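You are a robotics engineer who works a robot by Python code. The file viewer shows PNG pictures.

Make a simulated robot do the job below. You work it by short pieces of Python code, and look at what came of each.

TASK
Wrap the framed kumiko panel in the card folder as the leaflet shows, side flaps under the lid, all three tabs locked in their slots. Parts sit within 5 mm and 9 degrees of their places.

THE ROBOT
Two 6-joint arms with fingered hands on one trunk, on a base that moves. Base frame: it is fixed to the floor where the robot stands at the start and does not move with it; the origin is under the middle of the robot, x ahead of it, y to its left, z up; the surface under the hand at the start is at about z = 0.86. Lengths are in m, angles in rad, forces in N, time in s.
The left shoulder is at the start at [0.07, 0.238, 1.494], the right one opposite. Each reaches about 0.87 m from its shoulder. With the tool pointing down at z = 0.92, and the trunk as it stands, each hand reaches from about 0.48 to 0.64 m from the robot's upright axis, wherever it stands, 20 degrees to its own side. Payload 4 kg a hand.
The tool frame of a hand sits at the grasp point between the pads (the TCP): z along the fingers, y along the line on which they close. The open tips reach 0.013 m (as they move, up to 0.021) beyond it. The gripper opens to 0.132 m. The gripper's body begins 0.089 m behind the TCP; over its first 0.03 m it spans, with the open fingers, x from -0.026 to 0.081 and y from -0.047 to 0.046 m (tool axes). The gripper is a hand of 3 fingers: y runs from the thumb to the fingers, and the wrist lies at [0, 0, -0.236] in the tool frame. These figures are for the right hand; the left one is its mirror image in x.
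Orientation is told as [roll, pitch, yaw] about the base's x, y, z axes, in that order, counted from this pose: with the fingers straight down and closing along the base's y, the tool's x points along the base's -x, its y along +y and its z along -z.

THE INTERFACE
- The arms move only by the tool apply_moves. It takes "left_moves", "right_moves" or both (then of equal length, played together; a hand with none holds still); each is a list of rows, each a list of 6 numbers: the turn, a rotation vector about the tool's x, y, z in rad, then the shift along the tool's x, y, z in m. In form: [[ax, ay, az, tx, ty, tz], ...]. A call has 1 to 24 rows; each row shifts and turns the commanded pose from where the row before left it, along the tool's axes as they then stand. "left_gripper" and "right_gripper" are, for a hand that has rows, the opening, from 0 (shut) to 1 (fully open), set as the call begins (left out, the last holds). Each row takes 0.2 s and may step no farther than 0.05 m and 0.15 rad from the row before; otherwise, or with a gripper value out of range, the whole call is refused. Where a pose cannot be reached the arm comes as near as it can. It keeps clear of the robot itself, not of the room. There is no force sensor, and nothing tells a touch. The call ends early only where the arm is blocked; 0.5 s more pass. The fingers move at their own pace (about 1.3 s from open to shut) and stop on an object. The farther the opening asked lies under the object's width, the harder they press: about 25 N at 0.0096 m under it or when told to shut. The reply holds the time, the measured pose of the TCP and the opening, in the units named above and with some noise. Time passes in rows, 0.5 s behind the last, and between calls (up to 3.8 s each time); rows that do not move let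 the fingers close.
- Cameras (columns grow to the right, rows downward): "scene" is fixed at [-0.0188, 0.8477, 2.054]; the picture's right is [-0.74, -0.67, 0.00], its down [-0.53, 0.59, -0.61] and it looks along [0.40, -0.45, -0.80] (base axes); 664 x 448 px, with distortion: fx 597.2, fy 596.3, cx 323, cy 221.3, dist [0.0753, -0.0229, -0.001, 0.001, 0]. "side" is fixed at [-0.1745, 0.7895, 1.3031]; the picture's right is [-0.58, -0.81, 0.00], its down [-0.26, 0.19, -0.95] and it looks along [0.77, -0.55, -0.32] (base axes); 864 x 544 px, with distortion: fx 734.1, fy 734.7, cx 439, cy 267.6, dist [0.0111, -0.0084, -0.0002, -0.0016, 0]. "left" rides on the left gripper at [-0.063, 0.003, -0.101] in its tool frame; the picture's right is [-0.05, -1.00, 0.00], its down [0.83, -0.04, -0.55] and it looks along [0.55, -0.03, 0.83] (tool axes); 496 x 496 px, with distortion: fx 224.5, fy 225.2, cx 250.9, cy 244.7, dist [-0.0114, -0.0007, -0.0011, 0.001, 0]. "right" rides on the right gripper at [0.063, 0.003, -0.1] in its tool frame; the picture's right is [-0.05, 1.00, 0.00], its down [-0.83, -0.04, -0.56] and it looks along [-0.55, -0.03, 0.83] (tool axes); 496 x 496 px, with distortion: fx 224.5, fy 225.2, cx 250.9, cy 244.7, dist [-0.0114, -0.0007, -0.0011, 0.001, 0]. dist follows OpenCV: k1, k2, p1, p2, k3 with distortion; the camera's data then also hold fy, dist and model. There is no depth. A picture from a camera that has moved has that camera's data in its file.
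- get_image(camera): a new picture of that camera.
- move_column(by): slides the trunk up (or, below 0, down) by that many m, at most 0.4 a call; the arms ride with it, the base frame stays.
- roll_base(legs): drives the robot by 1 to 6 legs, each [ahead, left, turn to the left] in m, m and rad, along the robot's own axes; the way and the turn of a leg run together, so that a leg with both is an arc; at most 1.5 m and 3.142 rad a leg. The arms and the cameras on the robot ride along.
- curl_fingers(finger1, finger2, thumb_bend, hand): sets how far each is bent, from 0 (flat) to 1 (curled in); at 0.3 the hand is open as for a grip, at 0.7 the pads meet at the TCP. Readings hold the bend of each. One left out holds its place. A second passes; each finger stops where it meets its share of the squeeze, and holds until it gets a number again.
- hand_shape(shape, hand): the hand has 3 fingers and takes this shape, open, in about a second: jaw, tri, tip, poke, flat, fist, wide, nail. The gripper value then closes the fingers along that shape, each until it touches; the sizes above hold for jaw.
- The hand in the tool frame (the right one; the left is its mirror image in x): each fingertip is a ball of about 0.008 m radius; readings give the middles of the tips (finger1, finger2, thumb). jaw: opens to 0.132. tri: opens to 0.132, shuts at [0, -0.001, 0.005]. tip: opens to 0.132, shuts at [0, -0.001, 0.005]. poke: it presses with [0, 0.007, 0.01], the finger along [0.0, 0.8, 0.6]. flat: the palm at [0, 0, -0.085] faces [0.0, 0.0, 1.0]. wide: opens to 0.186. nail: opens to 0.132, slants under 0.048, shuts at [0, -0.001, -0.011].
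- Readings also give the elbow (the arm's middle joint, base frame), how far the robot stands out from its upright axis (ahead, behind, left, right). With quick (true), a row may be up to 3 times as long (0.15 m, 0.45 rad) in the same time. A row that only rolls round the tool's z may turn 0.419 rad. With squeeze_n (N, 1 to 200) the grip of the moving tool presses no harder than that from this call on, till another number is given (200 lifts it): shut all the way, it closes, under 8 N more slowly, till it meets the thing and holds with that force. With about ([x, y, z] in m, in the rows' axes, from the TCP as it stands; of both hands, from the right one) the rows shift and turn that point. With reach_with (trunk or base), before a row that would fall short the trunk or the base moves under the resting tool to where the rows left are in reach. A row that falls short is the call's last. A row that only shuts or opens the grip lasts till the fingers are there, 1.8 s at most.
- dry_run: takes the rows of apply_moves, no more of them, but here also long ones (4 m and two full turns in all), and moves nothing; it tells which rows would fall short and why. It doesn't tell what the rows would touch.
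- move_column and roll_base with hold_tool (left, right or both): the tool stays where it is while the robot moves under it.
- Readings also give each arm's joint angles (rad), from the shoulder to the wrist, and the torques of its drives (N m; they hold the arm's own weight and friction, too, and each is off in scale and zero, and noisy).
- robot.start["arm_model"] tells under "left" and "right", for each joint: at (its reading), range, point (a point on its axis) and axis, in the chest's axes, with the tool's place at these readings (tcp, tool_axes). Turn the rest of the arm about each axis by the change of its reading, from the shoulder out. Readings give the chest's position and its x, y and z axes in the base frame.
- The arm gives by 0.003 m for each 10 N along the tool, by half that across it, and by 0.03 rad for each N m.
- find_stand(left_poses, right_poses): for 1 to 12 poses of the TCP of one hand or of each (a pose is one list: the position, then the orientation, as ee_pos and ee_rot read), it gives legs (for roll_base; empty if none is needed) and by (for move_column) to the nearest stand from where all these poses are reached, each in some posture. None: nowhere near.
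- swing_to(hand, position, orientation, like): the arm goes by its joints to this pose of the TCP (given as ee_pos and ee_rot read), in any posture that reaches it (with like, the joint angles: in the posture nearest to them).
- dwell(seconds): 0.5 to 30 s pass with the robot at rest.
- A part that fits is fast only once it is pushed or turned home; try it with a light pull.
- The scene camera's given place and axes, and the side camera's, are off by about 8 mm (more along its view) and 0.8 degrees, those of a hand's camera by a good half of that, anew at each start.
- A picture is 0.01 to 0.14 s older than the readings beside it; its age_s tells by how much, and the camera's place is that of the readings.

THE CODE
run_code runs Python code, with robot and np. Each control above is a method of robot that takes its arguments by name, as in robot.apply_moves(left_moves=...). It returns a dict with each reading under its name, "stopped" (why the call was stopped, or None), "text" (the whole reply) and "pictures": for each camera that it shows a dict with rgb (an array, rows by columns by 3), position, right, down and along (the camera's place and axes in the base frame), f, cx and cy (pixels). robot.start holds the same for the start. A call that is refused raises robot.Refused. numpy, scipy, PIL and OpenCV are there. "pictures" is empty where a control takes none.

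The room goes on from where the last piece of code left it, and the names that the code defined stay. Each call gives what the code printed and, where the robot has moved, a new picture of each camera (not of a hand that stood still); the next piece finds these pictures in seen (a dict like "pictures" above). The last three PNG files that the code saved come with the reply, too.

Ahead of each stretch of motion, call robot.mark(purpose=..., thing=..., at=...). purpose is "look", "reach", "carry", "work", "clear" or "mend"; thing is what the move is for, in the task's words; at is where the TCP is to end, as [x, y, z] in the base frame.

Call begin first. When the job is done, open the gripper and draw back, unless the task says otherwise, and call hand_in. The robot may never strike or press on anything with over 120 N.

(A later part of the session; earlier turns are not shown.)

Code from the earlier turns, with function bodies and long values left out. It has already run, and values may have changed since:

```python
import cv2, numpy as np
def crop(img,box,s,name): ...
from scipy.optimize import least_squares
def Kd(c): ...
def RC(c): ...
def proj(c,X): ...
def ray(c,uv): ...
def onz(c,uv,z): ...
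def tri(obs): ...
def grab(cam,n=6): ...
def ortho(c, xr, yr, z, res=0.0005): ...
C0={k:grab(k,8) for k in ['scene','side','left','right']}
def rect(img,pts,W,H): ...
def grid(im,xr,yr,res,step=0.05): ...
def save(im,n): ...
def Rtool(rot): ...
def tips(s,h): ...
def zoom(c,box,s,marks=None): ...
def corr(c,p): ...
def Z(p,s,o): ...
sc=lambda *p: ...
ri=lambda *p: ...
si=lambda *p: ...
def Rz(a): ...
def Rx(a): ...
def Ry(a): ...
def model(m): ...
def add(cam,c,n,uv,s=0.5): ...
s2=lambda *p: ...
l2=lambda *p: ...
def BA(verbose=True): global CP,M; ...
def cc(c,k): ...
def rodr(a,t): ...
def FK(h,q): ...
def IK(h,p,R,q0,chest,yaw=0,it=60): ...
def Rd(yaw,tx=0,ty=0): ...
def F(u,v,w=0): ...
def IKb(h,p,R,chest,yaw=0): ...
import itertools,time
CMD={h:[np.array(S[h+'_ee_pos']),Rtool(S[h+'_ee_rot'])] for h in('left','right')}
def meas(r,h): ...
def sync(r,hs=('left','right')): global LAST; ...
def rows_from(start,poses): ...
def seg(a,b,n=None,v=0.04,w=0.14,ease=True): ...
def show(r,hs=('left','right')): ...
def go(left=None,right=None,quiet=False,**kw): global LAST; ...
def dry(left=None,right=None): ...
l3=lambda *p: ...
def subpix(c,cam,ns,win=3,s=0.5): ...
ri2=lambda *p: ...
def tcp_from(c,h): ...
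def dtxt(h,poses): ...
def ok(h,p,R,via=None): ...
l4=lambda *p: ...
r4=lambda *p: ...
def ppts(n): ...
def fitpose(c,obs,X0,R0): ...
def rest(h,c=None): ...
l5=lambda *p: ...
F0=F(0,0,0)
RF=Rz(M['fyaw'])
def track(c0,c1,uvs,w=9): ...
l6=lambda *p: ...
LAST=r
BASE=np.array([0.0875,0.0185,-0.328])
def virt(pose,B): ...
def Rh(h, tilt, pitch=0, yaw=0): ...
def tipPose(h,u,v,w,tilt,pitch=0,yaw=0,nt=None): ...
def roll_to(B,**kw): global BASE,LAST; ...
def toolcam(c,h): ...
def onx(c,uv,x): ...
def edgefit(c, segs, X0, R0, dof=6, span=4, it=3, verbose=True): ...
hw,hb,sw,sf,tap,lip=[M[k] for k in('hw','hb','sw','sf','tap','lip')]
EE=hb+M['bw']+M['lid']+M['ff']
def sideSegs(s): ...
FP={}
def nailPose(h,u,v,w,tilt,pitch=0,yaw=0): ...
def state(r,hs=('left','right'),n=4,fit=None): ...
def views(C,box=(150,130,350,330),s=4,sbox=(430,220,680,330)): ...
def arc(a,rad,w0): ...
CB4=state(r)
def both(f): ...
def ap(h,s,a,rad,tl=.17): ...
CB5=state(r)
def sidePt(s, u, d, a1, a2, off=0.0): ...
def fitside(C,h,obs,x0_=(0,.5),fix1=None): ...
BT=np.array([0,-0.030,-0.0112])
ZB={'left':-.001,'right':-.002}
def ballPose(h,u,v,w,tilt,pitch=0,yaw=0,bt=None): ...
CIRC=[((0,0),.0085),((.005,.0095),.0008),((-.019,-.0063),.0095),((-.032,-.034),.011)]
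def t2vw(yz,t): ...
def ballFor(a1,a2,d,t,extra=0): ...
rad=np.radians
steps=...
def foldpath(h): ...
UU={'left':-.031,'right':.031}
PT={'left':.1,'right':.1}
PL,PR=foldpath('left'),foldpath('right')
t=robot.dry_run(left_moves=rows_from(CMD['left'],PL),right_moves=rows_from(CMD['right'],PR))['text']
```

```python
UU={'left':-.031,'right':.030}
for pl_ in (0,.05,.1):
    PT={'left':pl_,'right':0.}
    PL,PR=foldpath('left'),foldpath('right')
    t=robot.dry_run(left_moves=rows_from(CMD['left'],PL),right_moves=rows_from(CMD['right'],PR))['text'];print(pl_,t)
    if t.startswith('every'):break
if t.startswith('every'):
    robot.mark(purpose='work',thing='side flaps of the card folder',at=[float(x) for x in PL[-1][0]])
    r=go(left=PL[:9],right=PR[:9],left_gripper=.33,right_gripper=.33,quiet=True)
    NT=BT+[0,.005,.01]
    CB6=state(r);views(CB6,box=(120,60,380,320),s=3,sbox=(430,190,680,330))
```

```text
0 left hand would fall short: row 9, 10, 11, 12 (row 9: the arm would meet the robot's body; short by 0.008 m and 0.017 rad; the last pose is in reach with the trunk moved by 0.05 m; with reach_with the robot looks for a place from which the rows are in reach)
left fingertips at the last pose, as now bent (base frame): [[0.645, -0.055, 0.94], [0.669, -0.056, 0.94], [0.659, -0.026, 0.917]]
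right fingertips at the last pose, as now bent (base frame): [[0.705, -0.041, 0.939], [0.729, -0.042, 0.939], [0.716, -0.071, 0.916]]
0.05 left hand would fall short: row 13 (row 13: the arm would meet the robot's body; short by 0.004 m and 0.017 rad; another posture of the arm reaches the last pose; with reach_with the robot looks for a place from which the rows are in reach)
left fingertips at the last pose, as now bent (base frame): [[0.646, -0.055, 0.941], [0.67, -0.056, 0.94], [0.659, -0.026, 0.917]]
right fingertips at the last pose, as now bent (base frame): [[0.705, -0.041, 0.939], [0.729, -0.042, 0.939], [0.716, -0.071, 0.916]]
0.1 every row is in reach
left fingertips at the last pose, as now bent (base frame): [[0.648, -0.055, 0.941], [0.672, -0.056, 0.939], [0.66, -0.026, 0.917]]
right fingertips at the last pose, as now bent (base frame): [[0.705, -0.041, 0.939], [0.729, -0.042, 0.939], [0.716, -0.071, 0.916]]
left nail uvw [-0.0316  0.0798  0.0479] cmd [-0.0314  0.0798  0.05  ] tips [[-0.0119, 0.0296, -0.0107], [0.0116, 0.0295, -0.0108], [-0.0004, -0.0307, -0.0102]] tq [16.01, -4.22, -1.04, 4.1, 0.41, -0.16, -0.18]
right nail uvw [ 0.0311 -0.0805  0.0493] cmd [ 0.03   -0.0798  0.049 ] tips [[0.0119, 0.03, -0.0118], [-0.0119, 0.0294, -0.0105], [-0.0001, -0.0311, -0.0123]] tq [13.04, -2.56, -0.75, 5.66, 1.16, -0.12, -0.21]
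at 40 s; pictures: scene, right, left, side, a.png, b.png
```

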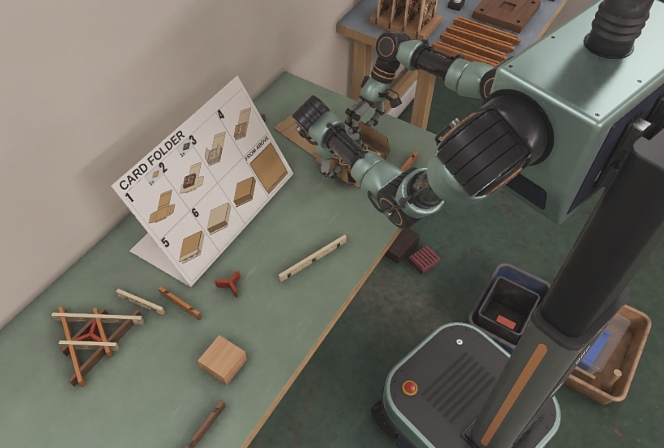

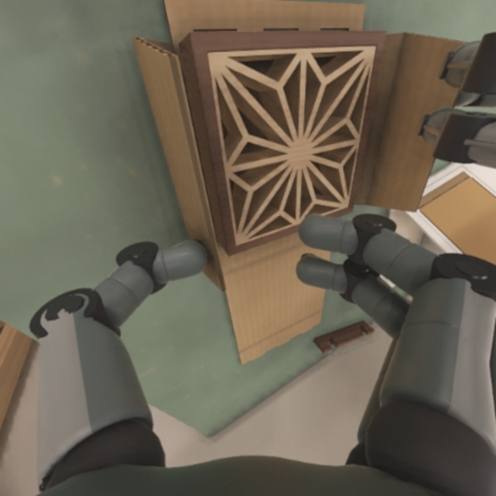

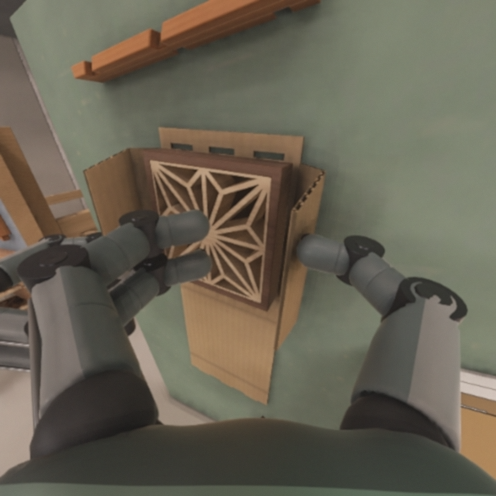

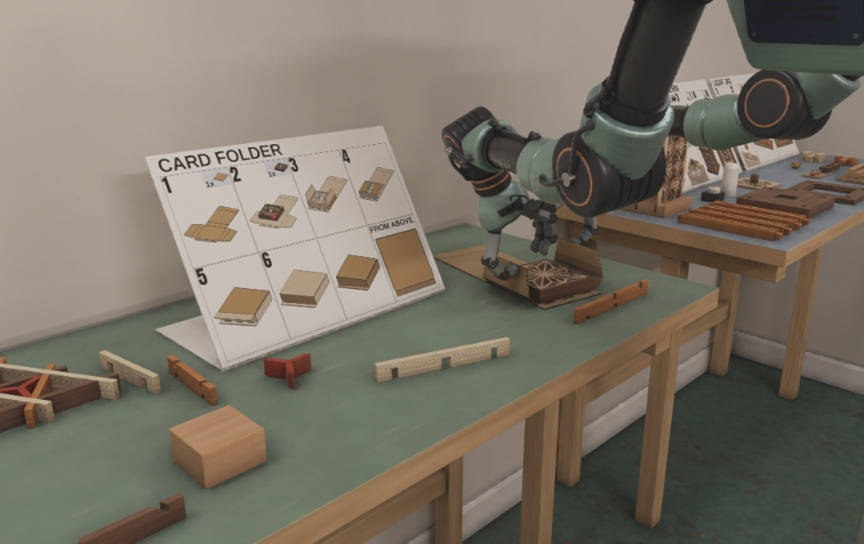

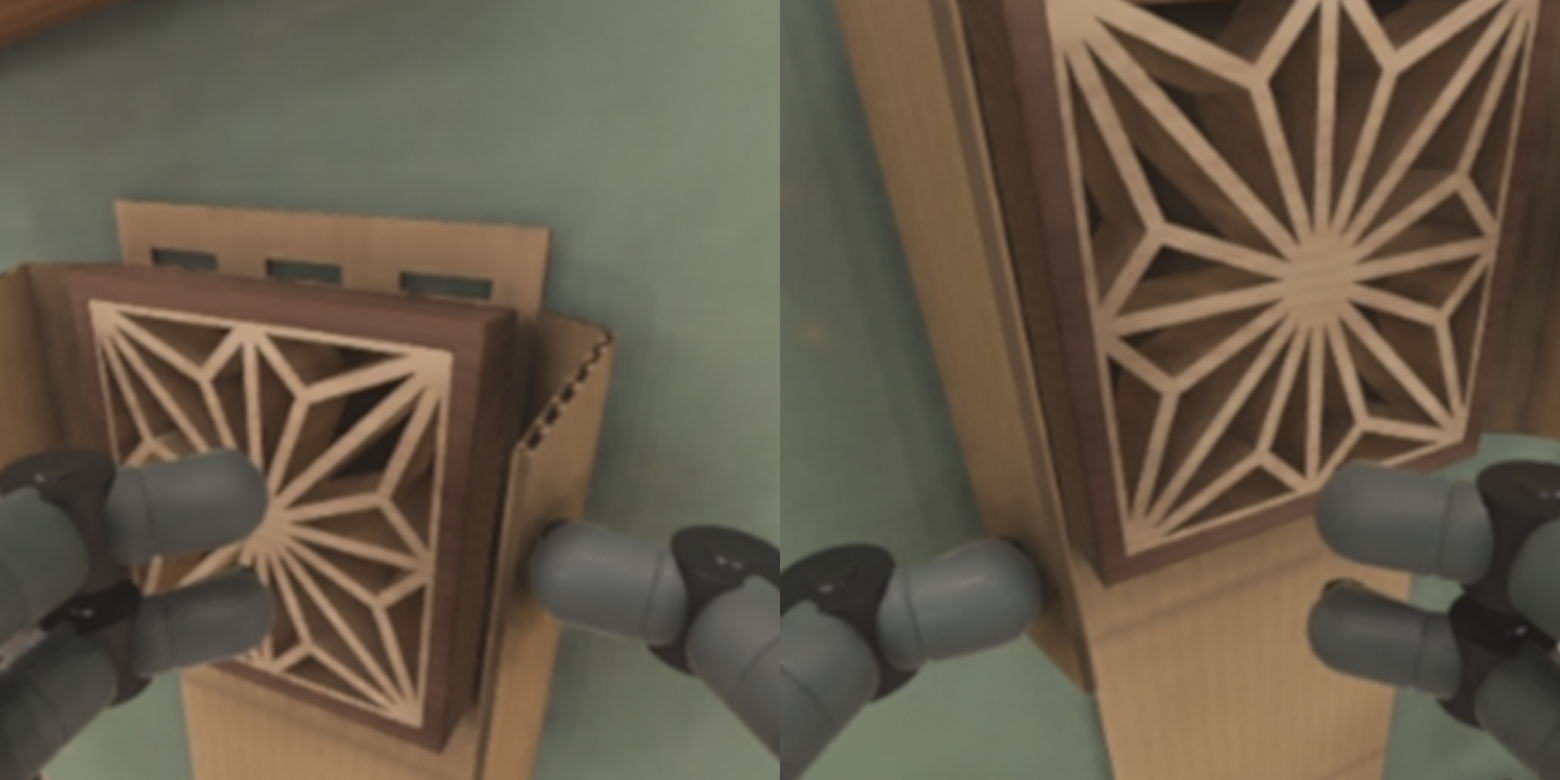

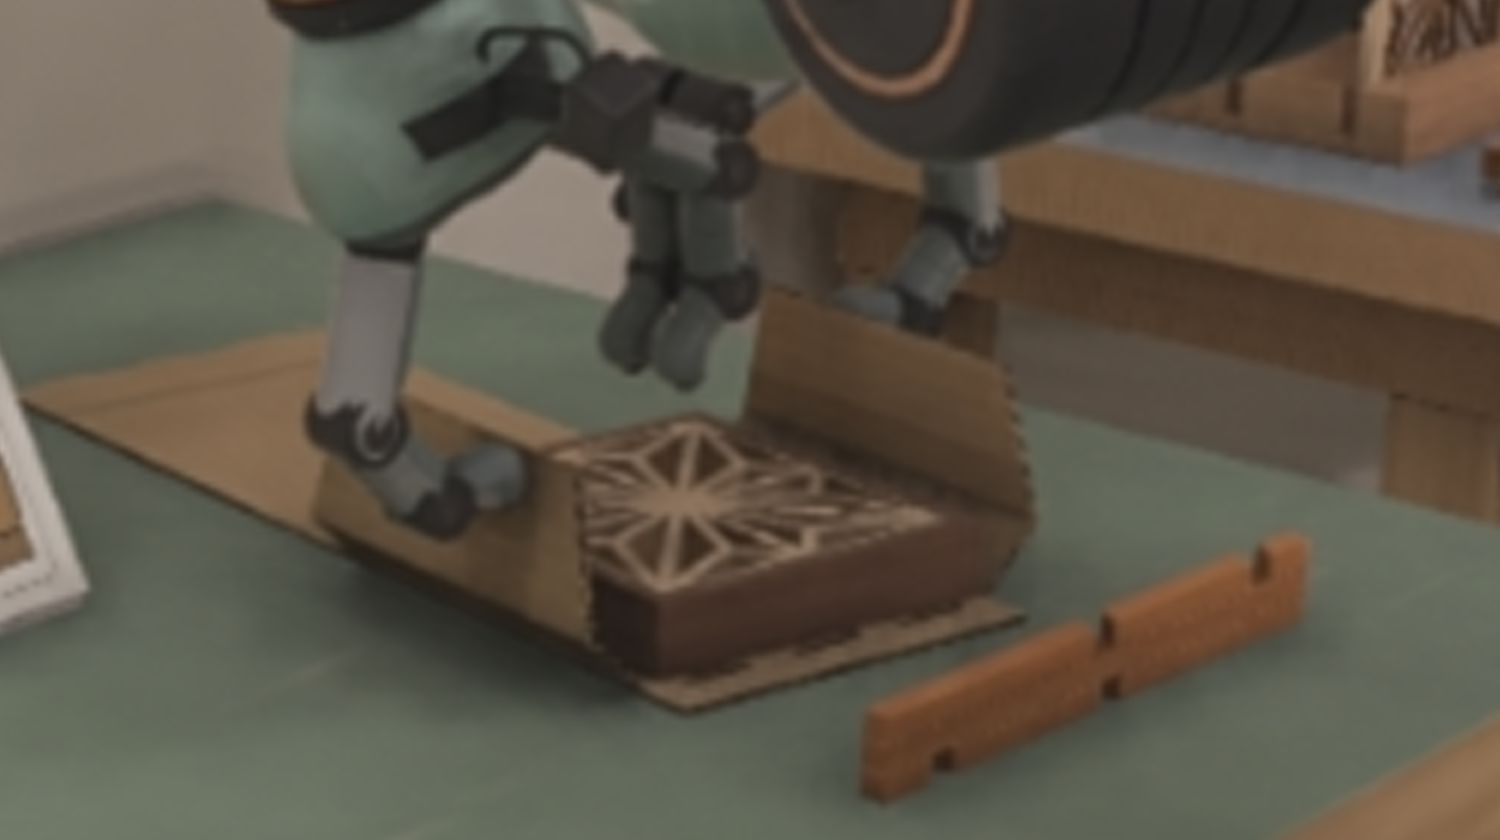

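```python
cL=cc(CB6['left'],'left');cR=cc(CB6['right'],'right')
a3=lambda *p:Z(p,3,(120,60))
def fit2(obs,X0,y0):
    f=lambda x:np.concatenate([proj(c,np.array([x[0],x[1],X0[2]])+Rz(x[2])@np.array(P_))-uv for c,P_,uv in obs])
    o=least_squares(f,[X0[0],X0[1],y0]);print(o.x,'res',o.fun.round(1));return o.x
SD=cc(grab('side',8),'side');s6=lambda *p:Z(p,6,(430,190))
fL=fit2([(cL,(-lip,-hw,.002),a3(115,200)),(cL,(-lip,hw,.002),a3(549,229)),(cL,(EE,hw,.002),(266,405)),(cL,(EE,-hw,.002),(190,366))],FP['left'][0],-.066)
fS=fit2([(SD,(-lip,-hw,.002),s6(1027,617)),(SD,(-lip,hw,.002),s6(688,710)),(SD,(EE,hw,.002),s6(22,402)),(SD,(EE,-hw,.002),s6(320,326))],F0,-.066)
ph,pi_=M['ph'],M['pi']
pL=fit2([(cL,(-pi_,-pi_,.025),a3(89,300)),(cL,(-pi_,pi_,.025),a3(451,353)),(cL,(pi_,pi_,.025),a3(420,727))],FP['left'][0],-.066)
print(Rz(-fL[2])[:2,:2]@(pL[:2]-fL[:2]),pL[2]-fL[2])
save(np.hstack([zoom(CB6['left'],(60,100,360,420),2.5),zoom(CB6['right'],(120,0,496,320),2.5)]),'a.png')
```

```text
[ 0.6896 -0.0485 -0.0298] res [-1.1  0.1  0.5  0.1 -0.2  1.   0.5 -1. ]
[ 0.6881 -0.0496 -0.031 ] res [ 0.3 -0.2  0.1 -0.  -1.3 -1.   1.   1. ]
[ 0.6885 -0.0496 -0.0314] res [-1.5 -0.3  0.5 -0.4  0.1  1.6]
[-0.001  -0.0012] -0.0015334334459093692
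at 40 s; pictures: a.png
```

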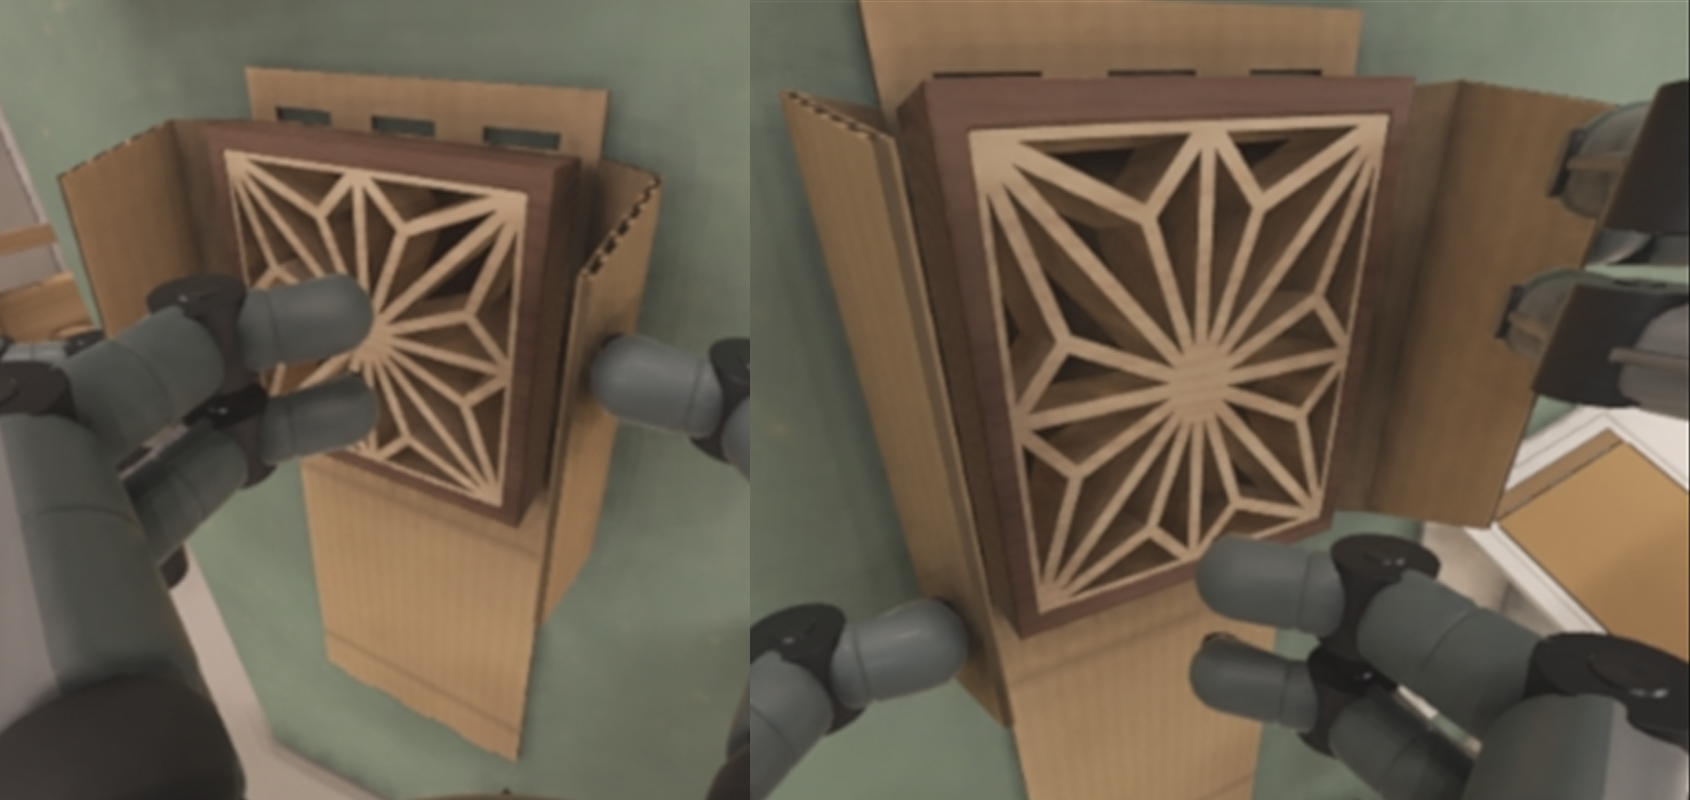

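```python
r=go(left=PL[9:15],right=PR[9:15],quiet=True)
CB7=state(r);CB7['side']=grab('side',8)
save(np.hstack([zoom(CB7['left'],(60,80,400,420),2.3),zoom(CB7['right'],(110,0,450,340),2.3)]),'a.png')
save(zoom(CB7['side'],(430,190,680,330),6),'b.png')
```

```text
left nail uvw [-0.0325  0.023   0.045 ] cmd [-0.0315  0.0217  0.044 ] tips [[-0.0119, 0.0296, -0.0107], [0.0116, 0.0295, -0.0108], [0.0, -0.0313, -0.0119]] tq [15.92, -5.21, -1.11, 3.88, 0.22, 0.21, -0.19]
right nail uvw [ 0.0299 -0.0217  0.0443] cmd [ 0.03   -0.0217  0.043 ] tips [[0.0119, 0.03, -0.0118], [-0.0119, 0.0294, -0.0105], [-0.0001, -0.0311, -0.0123]] tq [12.39, -3.33, -0.35, 4.49, 1.13, -0.2, -0.17]
at 42 s; pictures: scene, right, left, side, a.png, b.png
```

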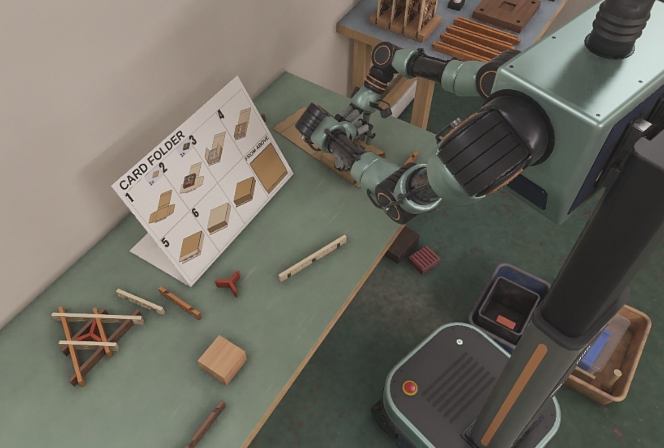

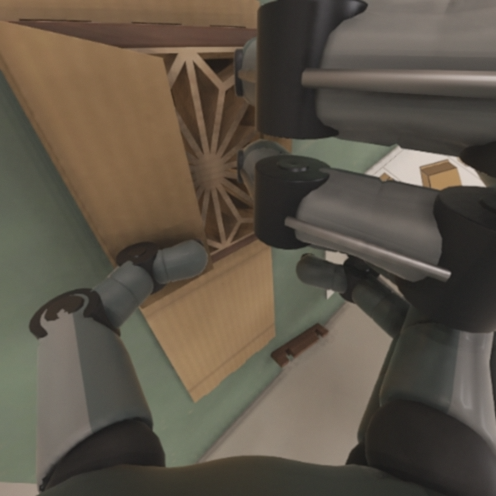

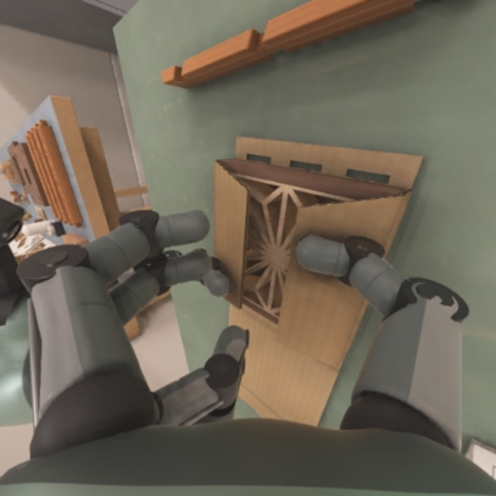

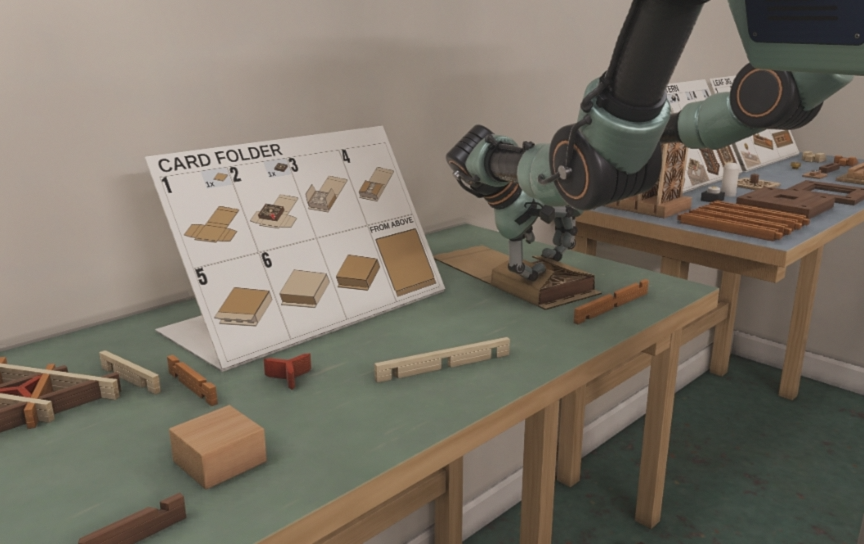

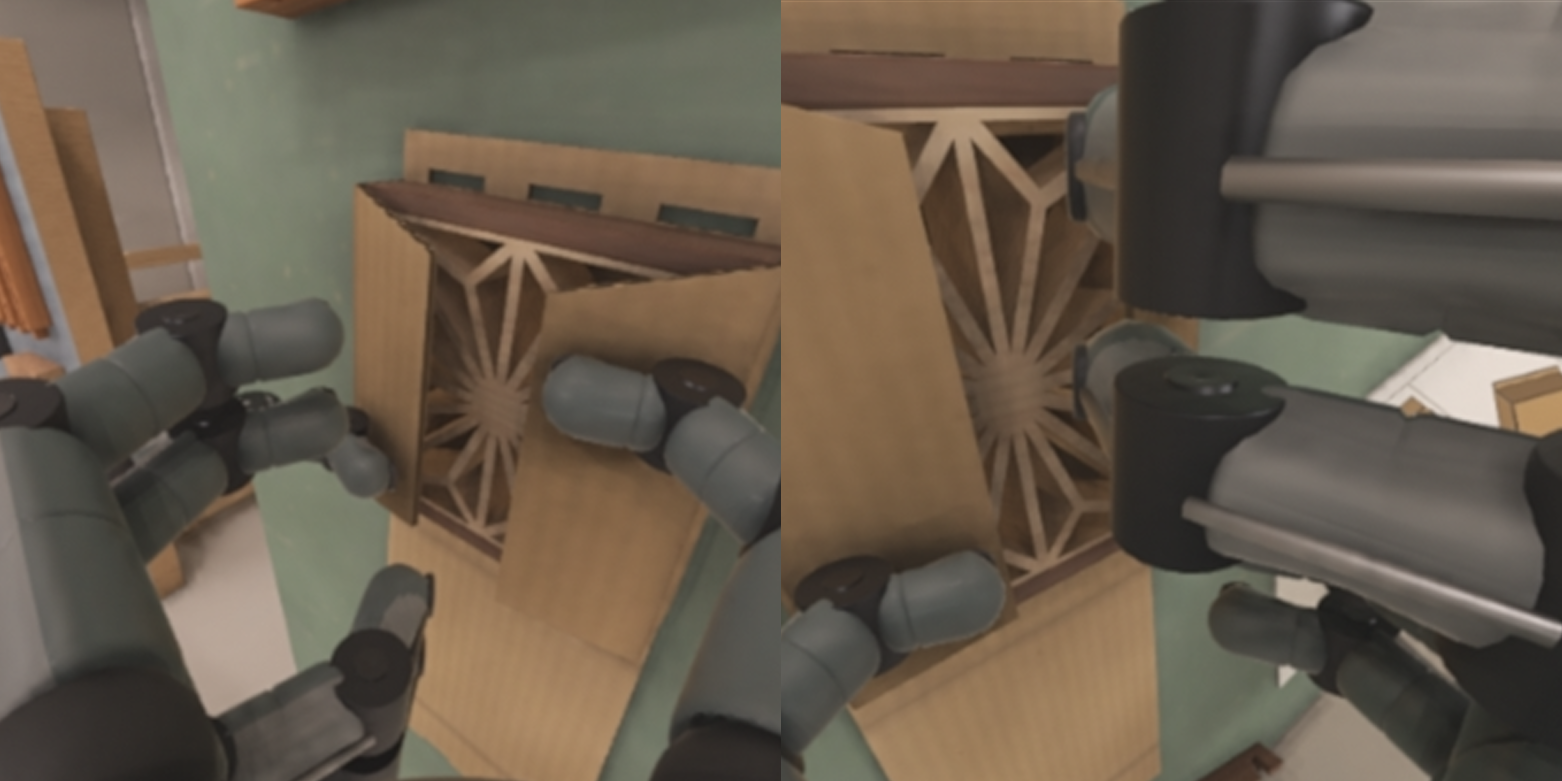

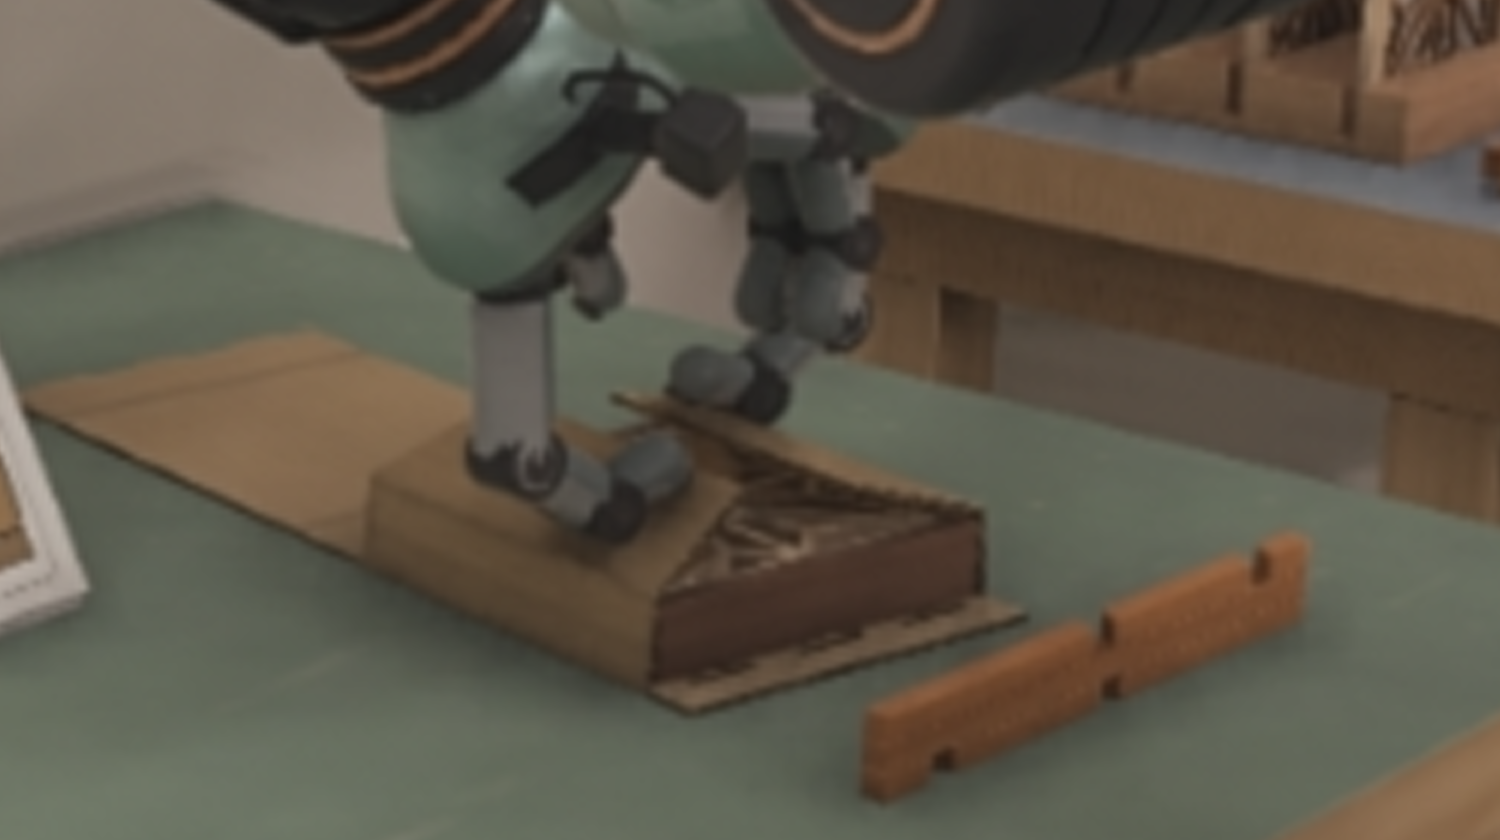

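```python
SD=cc(CB7['side'],'side')
fS=fit2([(SD,(-lip,-hw,.002),s6(1030,616)),(SD,(-lip,hw,.002),s6(691,711)),(SD,(EE,hw,.002),s6(25,406)),(SD,(EE,-hw,.002),s6(317,327))],F0,-.066)
def setF(x,dz=0):
    global RF,F0
    M['fx'],M['fy'],M['fyaw']=x;RF=Rz(x[2]);F0=F(0,0,0)
def onu(c,uv,u,x):
    R_=Rz(x[2]);o=R_.T@(c['position']-[x[0],x[1],M['zt']]);d=ray(c,uv)@R_;t=(u-o[0])/d[:,0];return o+d*t[:,None]
print('L hinge',onu(SD,[s6(657,596)],-hb+.001,fS),'L edge',onu(SD,[s6(741,486)],-tap,fS),'R hinge',onu(SD,[s6(985,511)],-hb+.001,fS),'R edge back',onu(SD,[s6(612,396)],tap,fS))
cL=cc(CB7['left'],'left');b=lambda *p:Z(p,2.3,(60,80))
for n,a_,b_ in[('L edge f',b(548,293),s6(741,486)),('R hinge f',b(357,184),s6(985,511)),('R edge b',b(415,524),s6(612,396))]:
    X,e=tri([(cL,a_),(SD,b_)]);print(n,Rz(-fS[2])@(X-[fS[0],fS[1],M['zt']]),e)
```

```text
[ 0.6872 -0.0497 -0.0271] res [ 0.2  0.   0.3 -0.  -1.9 -1.5  1.3  1. ]
L hinge [[-0.0607  0.0629  0.0293]] L edge [[-0.0487  0.0232  0.0492]] R hinge [[-0.0607 -0.0591  0.0293]] R edge back [[ 0.0487 -0.0153  0.0419]]
L edge f [-0.0475  0.0216  0.0485] [array([0.5, 0.6]), array([ 0.2, -0. ])]
R hinge f [-0.0587 -0.061   0.0282] [array([-0.3, -0.1]), array([-0.1,  0.1])]
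R edge b [ 0.0487 -0.0159  0.0415] [array([0.1, 0.6]), array([0.3, 0.1])]
at 42 s; pictures: none, as the robot has not moved
```

```python
pl,Rl=CMD['left'];pr,Rr_=CMD['right'];ey=Rz(fS[2])[:,1]
dL=[(pl+[0,0,-z]-ey*z*.15,Rl) for z in(.003,.006,.008,.008,.008)]
dR=[(pr+[0,0,-z]-ey*z*.1,Rr_) for z in(.002,.0045,.0065,.0065,.0065)]
dry(left=dL,right=dR)
r=go(left=dL,right=dR,quiet=True)
CB8=state(r);CB8['side']=grab('side',8)
save(zoom(CB8['side'],(470,230,640,330),8),'a.png')
```

```text
every row is in reach
left fingertips at the last pose, as now bent (base frame): [[0.648, -0.062, 0.941], [0.672, -0.064, 0.939], [0.66, -0.015, 0.903]]
right fingertips at the last pose, as now bent (base frame): [[0.706, -0.035, 0.941], [0.73, -0.037, 0.941], [0.715, -0.084, 0.903]]
left nail uvw [-0.0318  0.0214  0.0414] cmd [-0.0314  0.0205  0.036 ] tips [[-0.0119, 0.0296, -0.0107], [0.0116, 0.0295, -0.0108], [-0.0002, -0.0295, -0.0122]] tq [12.88, -3.87, -0.95, 2.01, -0.16, 0.24, -0.23]
right nail uvw [ 0.0303 -0.0215  0.0414] cmd [ 0.03   -0.0223  0.0365] tips [[0.0119, 0.03, -0.0118], [-0.0119, 0.0294, -0.0105], [0.0003, -0.0294, -0.0136]] tq [11.18, -2.27, -0.91, 3.88, 0.23, 0.05, -0.22]
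at 43 s; pictures: scene, right, left, side, a.png
```

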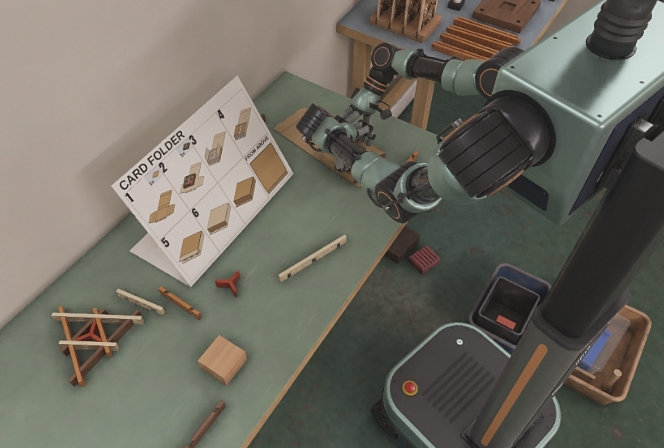

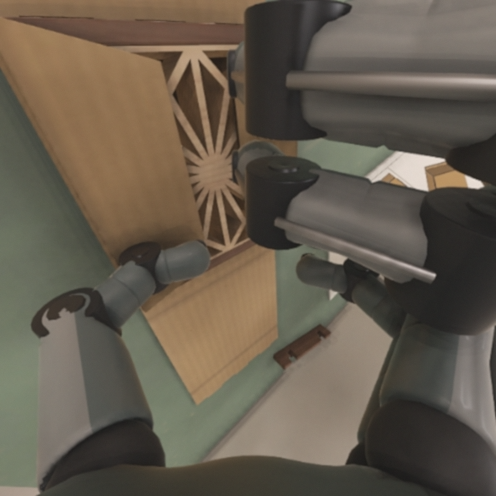

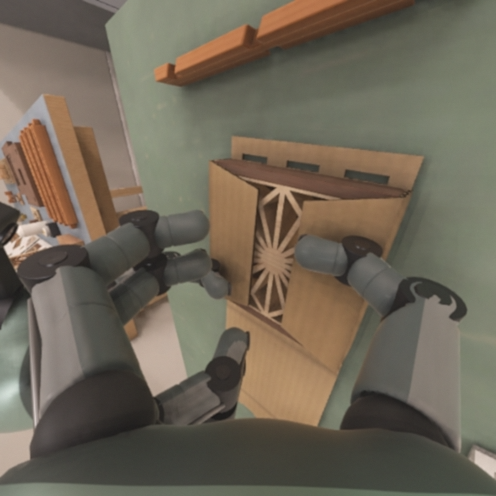

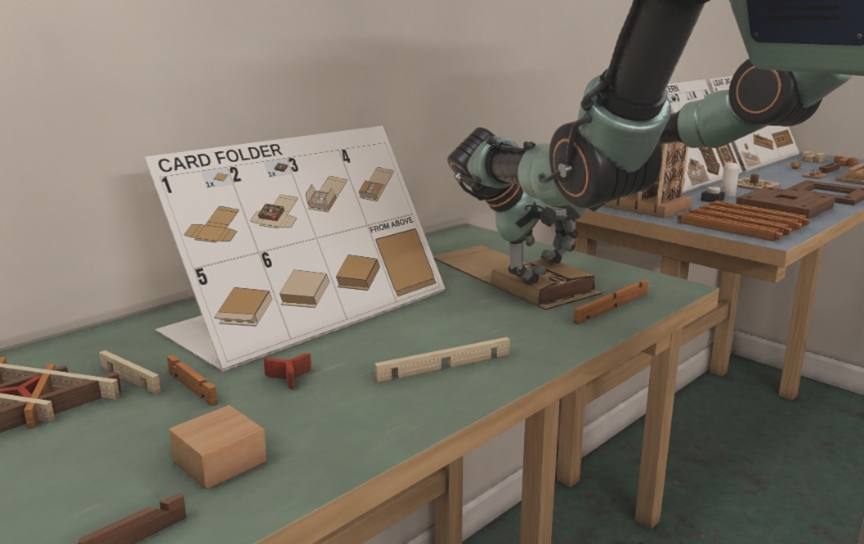

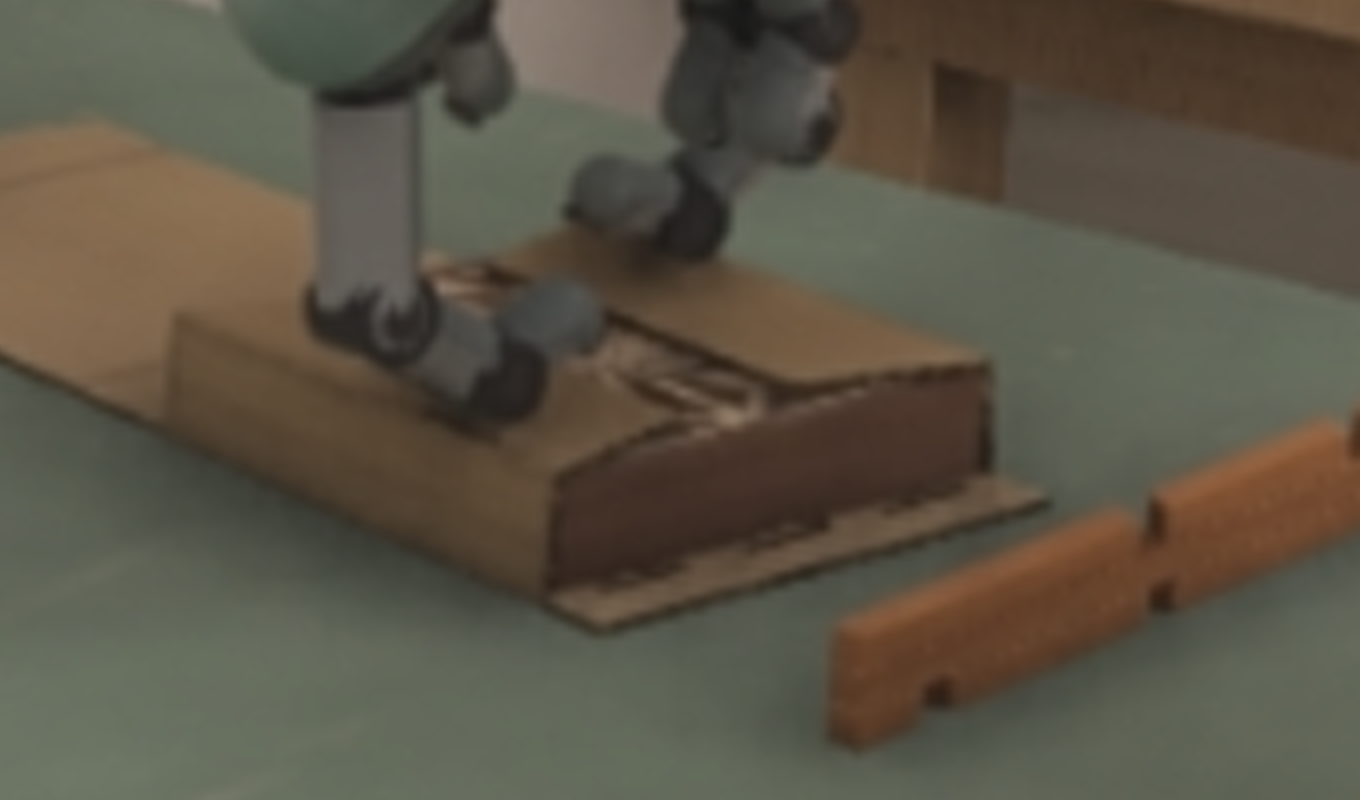

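```python
TR0=toolcam(C0['right'],'right')
print('jaw thumb PIP',onx(TR0,[(88,299)],.011),'DIP',onx(TR0,[(97,256)],.009))
print('nail-open thumb PIP',onx(TR0,[(87,298)],.011),'DIP',onx(TR0,[(116,252)],.009))
print('nail .33 thumb PIP',onx(TR0,[(64,307)],.011),'DIP',onx(TR0,[(139,250)],.009))
print('nail .33 finger PIP',onx(TR0,[(458,265)],.023),'DIP',onx(TR0,[(369,223)],.021))
print('nail-open finger PIP',onx(TR0,[(445,262)],.023),'DIP',onx(TR0,[(415,217)],.021))
SD=cc(CB8['side'],'side');s8=lambda *p:Z(p,8,(470,230))
fS=fit2([(SD,(-lip,-hw,.002),s8(1052,500)),(SD,(-lip,hw,.002),s8(598,628)),(SD,(EE,-hw,.002),s8(100,117))],F0,-.03);setF(fS)
print('L hinge',onu(SD,[s8(555,474)],-hb+.001,fS),'L edge',onu(SD,[s8(683,412)],-tap,fS),'R hinge',onu(SD,[s8(990,360)],-hb+.001,fS),'R edge',onu(SD,[s8(785,386)],-tap,fS))
def Rlid(tilt,roll=0,yaw=0):
    # right hand, thumb on far side; tilt>0 wrist farther from robot; roll>0 wrist to the right
    return Rz(M['fyaw']+yaw)@Ry(tilt)@Rx(roll)@Rz(np.pi/2)@np.diag([-1.,1,-1])
print(Rlid(.17,.2))
qr=np.array(LAST['right_joint angles'])
for bx,hd,cz in itertools.product([.26,.29,.32,.35],[0,.12],[1.33,1.38,1.423]):
    o=[]
    for roll in(0,.25):
        R=Rlid(.17,roll);p=F(.256,-.04,0)-R@np.array([0,-.014,-.001])
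        q,e,mg,pts=IK('right',p,R,np.array([1.0,-.1,0,.6,0,-1.6,-2.8]),np.array([bx,-.02,cz]),hd)
        o.append((q.round(2),round(e,3)))
    print(bx,hd,cz,o)
```

```text
jaw thumb PIP [[ 0.011  -0.0533 -0.0479]] DIP [[ 0.009  -0.0674 -0.0199]]
nail-open thumb PIP [[ 0.011  -0.0539 -0.0475]] DIP [[ 0.009  -0.0599 -0.0174]]
nail .33 thumb PIP [[ 0.011  -0.0595 -0.0511]] DIP [[ 0.009  -0.0494 -0.0167]]
nail .33 finger PIP [[ 0.023   0.0592 -0.0527]] DIP [[ 0.021   0.0481 -0.0236]]
nail-open finger PIP [[ 0.023   0.0568 -0.0512]] DIP [[ 0.021   0.0674 -0.0207]]
[ 0.6887 -0.0492 -0.0204] res [-0.4 -0.1  0.2 -0.2  0.2  0.8]
L hinge [[-0.0607  0.062   0.029 ]] L edge [[-0.0487  0.0163  0.0292]] R hinge [[-0.0607 -0.0602  0.0288]] R edge [[-0.0487 -0.0125  0.0291]]
[[-0.0536 -0.9854 -0.1617]
 [-0.9792  0.0201  0.202 ]
 [-0.1958  0.1692 -0.9659]]
0.26 0 1.33 [(array([ 1.2 , -0.22,  0.  ,  0.03, -0.04, -1.38, -2.85]), np.float64(0.064)), (array([ 1.19, -0.15,  0.  ,  0.03,  0.21, -1.33, -2.99]), np.float64(0.052))]
0.26 0 1.38 [(array([ 1.13, -0.21,  0.  ,  0.03, -0.06, -1.31, -2.85]), np.float64(0.081)), (array([ 1.12, -0.14,  0.  ,  0.03,  0.19, -1.25, -3.  ]), np.float64(0.069))]
0.26 0 1.423 [(array([ 1.08, -0.2 ,  0.  ,  0.03, -0.07, -1.25, -2.84]), np.float64(0.098)), (array([ 1.06, -0.13,  0.  ,  0.03,  0.18, -1.19, -3.  ]), np.float64(0.087))]
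0.26 0.12 1.33 [(array([ 1.19, -0.11,  0.  ,  0.03, -0.  , -1.38, -2.88]), np.float64(0.036)), (array([ 1.18, -0.03,  0.  ,  0.03,  0.26, -1.33, -3.  ]), np.float64(0.026))]
0.26 0.12 1.38 [(array([ 1.12, -0.11,  0.  ,  0.03, -0.01, -1.3 , -2.87]), np.float64(0.053)), (array([ 1.11, -0.03,  0.  ,  0.03,  0.25, -1.26, -3.  ]), np.float64(0.045))]
0.26 0.12 1.423 [(array([ 1.07, -0.1 ,  0.  ,  0.03, -0.02, -1.24, -2.87]), np.float64(0.071)), (array([ 1.05, -0.03,  0.  ,  0.03,  0.25, -1.19, -3.  ]), np.float64(0.063))]
0.29 0 1.33 [(array([ 1.18, -0.24,  0.  ,  0.03, -0.05, -1.38, -2.85]), np.float64(0.038)), (array([ 1.17, -0.16,  0.  ,  0.03,  0.21, -1.33, -3.  ]), np.float64(0.026))]
0.29 0 1.38 [(array([ 1.11, -0.23,  0.  ,  0.03, -0.07, -1.3 , -2.85]), np.float64(0.056)), (array([ 1.1 , -0.15,  0.  ,  0.03,  0.2 , -1.25, -3.  ]), np.float64(0.045))]
0.29 0 1.423 [(array([ 1.06, -0.22,  0.  ,  0.03, -0.08, -1.24, -2.84]), np.float64(0.074)), (array([ 1.05, -0.14,  0.  ,  0.03,  0.19, -1.19, -3.  ]), np.float64(0.064))]
0.29 0.12 1.33 [(array([ 1.18, -0.13,  0.  ,  0.03, -0.01, -1.38, -2.87]), np.float64(0.011)), (array([ 1.05, -0.04,  0.  ,  0.27,  0.26, -1.45, -2.99]), np.float64(0.0))]
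0.29 0.12 1.38 [(array([ 1.11, -0.12,  0.  ,  0.03, -0.02, -1.3 , -2.87]), np.float64(0.029)), (array([ 1.08, -0.04,  0.  ,  0.06,  0.26, -1.26, -3.  ]), np.float64(0.021))]
0.29 0.12 1.423 [(array([ 1.05, -0.12,  0.  ,  0.03, -0.02, -1.23, -2.87]), np.float64(0.047)), (array([ 1.03, -0.04,  0.  ,  0.03,  0.26, -1.18, -3.  ]), np.float64(0.04))]
0.32 0 1.33 [(array([ 1.13, -0.25,  0.  ,  0.12, -0.07, -1.42, -2.86]), np.float64(0.014)), (array([ 1.04, -0.17,  0.  ,  0.27,  0.19, -1.44, -2.98]), np.float64(0.0))]
0.32 0 1.38 [(array([ 1.1 , -0.24,  0.  ,  0.03, -0.07, -1.3 , -2.85]), np.float64(0.031)), (array([ 1.05, -0.16,  0.  ,  0.11,  0.19, -1.28, -3.  ]), np.float64(0.022))]
0.32 0 1.423 [(array([ 1.04, -0.23,  0.  ,  0.03, -0.09, -1.23, -2.84]), np.float64(0.05)), (array([ 1.03, -0.15,  0.  ,  0.03,  0.19, -1.18, -3.  ]), np.float64(0.04))]
0.32 0.12 1.33 [(array([ 0.86, -0.15,  0.  ,  0.64, -0.06, -1.67, -2.88]), np.float64(0.0)), (array([ 0.77, -0.05,  0.  ,  0.78,  0.24, -1.68, -2.93]), np.float64(0.0))]
0.32 0.12 1.38 [(array([ 0.98, -0.14,  0.  ,  0.25, -0.04, -1.4 , -2.87]), np.float64(0.004)), (array([ 0.86, -0.05,  0.  ,  0.47,  0.24, -1.45, -2.98]), np.float64(0.0))]
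0.32 0.12 1.423 [(array([ 1.01, -0.13,  0.  ,  0.06, -0.03, -1.24, -2.86]), np.float64(0.025)), (array([ 0.86, -0.05,  0.  ,  0.33,  0.25, -1.32, -2.99]), np.float64(0.022))]
0.35 0 1.33 [(array([ 0.84, -0.28,  0.  ,  0.63, -0.15, -1.66, -2.89]), np.float64(0.0)), (array([ 0.76, -0.19,  0.  ,  0.78,  0.14, -1.68, -2.95]), np.float64(0.0))]
0.35 0 1.38 [(array([ 0.95, -0.26,  0.  ,  0.28, -0.11, -1.41, -2.86]), np.float64(0.005)), (array([ 0.85, -0.17,  0.  ,  0.47,  0.16, -1.45, -2.99]), np.float64(0.0))]
0.35 0 1.423 [(array([ 0.99, -0.24,  0.  ,  0.08, -0.1 , -1.25, -2.85]), np.float64(0.027)), (array([ 0.84, -0.16,  0.  ,  0.36,  0.16, -1.33, -3.  ]), np.float64(0.019))]
0.35 0.12 1.33 [(array([ 0.69, -0.17,  0.  ,  0.93, -0.09, -1.79, -2.89]), np.float64(0.0)), (array([ 0.63, -0.07,  0.  ,  1.02,  0.23, -1.77, -2.9 ]), np.float64(0.0))]
0.35 0.12 1.38 [(array([ 0.73, -0.16,  0.  ,  0.71, -0.08, -1.61, -2.88]), np.float64(0.0)), (array([ 0.65, -0.06,  0.  ,  0.83,  0.23, -1.61, -2.95]), np.float64(0.0))]
0.35 0.12 1.423 [(array([ 0.88, -0.14,  0.  ,  0.28, -0.05, -1.34, -2.87]), np.float64(0.0)), (array([ 0.73, -0.06,  0.  ,  0.55,  0.24, -1.41, -2.99]), np.float64(0.0))]
at 43 s; pictures: none, as the robot has not moved
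```

```python
DIPo=np.array([0,-0.0630,-0.0165])   # thumb DIP, nail shape fully open
def Rbar(tilt,az=0,spin=0):
    # left hand from the left; az>0: wrist swung away from robot; spin>0: fingers lean toward robot
    return Rz(M['fyaw']-az)@Ry(-spin)@Rx(-tilt)@Rz(np.pi)@np.diag([-1.,1,-1])
def barPose(u,v,w,tilt,az=0,spin=0):
    R=Rbar(tilt,az,spin);return (F(u,v,w)-R@DIPo,R)
def Rfar(tilt,roll=0,yaw=0):
    # right hand, fingers on far side
    return Rz(M['fyaw']+yaw)@Ry(tilt)@Rx(roll)@Rz(-np.pi/2)@np.diag([-1.,1,-1])
print(Rfar(.17,.2),Rbar(1.35,.2,.2))
def virt(pose,B,drop=0):
    p,R=pose;Q=Rz(BASE[2]-B[2]);return (Q@(np.array(p)-[B[0],B[1],0])+[BASE[0],BASE[1],drop],Q@R)
def code(t):
    l=t.split('\n')[0]
    return ' ok ' if t.startswith('every') else (' bod' if 'body' in l.split(';')[0] else (' str' if 'stretched' in l.split(';')[0] else ' '+l[l.find('(row')+8:][:28]))
for B,drop in[([.36,-.055,0],.07),([.34,-.04,.08],.07),([.38,-.055,0],.03),([.33,-.055,0],.11),([.40,-.055,0],0)]:
    s='L:'
    for tl,az in[(1.35,0),(1.35,.3),(1.35,-.3),(1.15,0),(1.15,.3)]:
        a=barPose(-.04,0,.04,tl,az,.15)
        s+=code(dtxt('left',[(CMD['left'][0]+[0,.06,.03],CMD['left'][1]),(a[0]+[0,.05,0],a[1]),virt(a,B,drop)]))
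    s+=' R:'
    for roll,yaw in[(0,0),(.2,0),(.2,.3),(.2,-.3)]:
        R=Rfar(.17,roll,yaw);p=F(.256,-.04,0)-R@np.array([.012,.014,-.001])
        s+=code(dtxt('right',[(CMD['right'][0]+[0,-.1,.08],CMD['right'][1]),virt((p,R),B,drop)]))
    print(B,drop,s)
```

```text
[[ 0.0536  0.9854 -0.1617]
 [ 0.9792 -0.0201  0.202 ]
 [ 0.1958 -0.1692 -0.9659]] [[ 0.9564 -0.237  -0.1709]
 [-0.2143 -0.1713 -0.9616]
 [ 0.1987  0.9563 -0.2146]]
[0.36, -0.055, 0] 0.07 L: ok  ok  bod bod bod R: bod ok  ok  ok 
[0.34, -0.04, 0.08] 0.07 L: bod bod bod bod bod R: ok  ok  ok  ok 
[0.38, -0.055, 0] 0.03 L: ok  ok  bod bod bod R: bod ok  ok  bod
[0.33, -0.055, 0] 0.11 L: ok  ok  bod bod bod R: ok  ok  ok  ok 
[0.4, -0.055, 0] 0 L: ok  ok  bod bod bod R: bod bod ok  bod
at 43 s; pictures: scene, side
```

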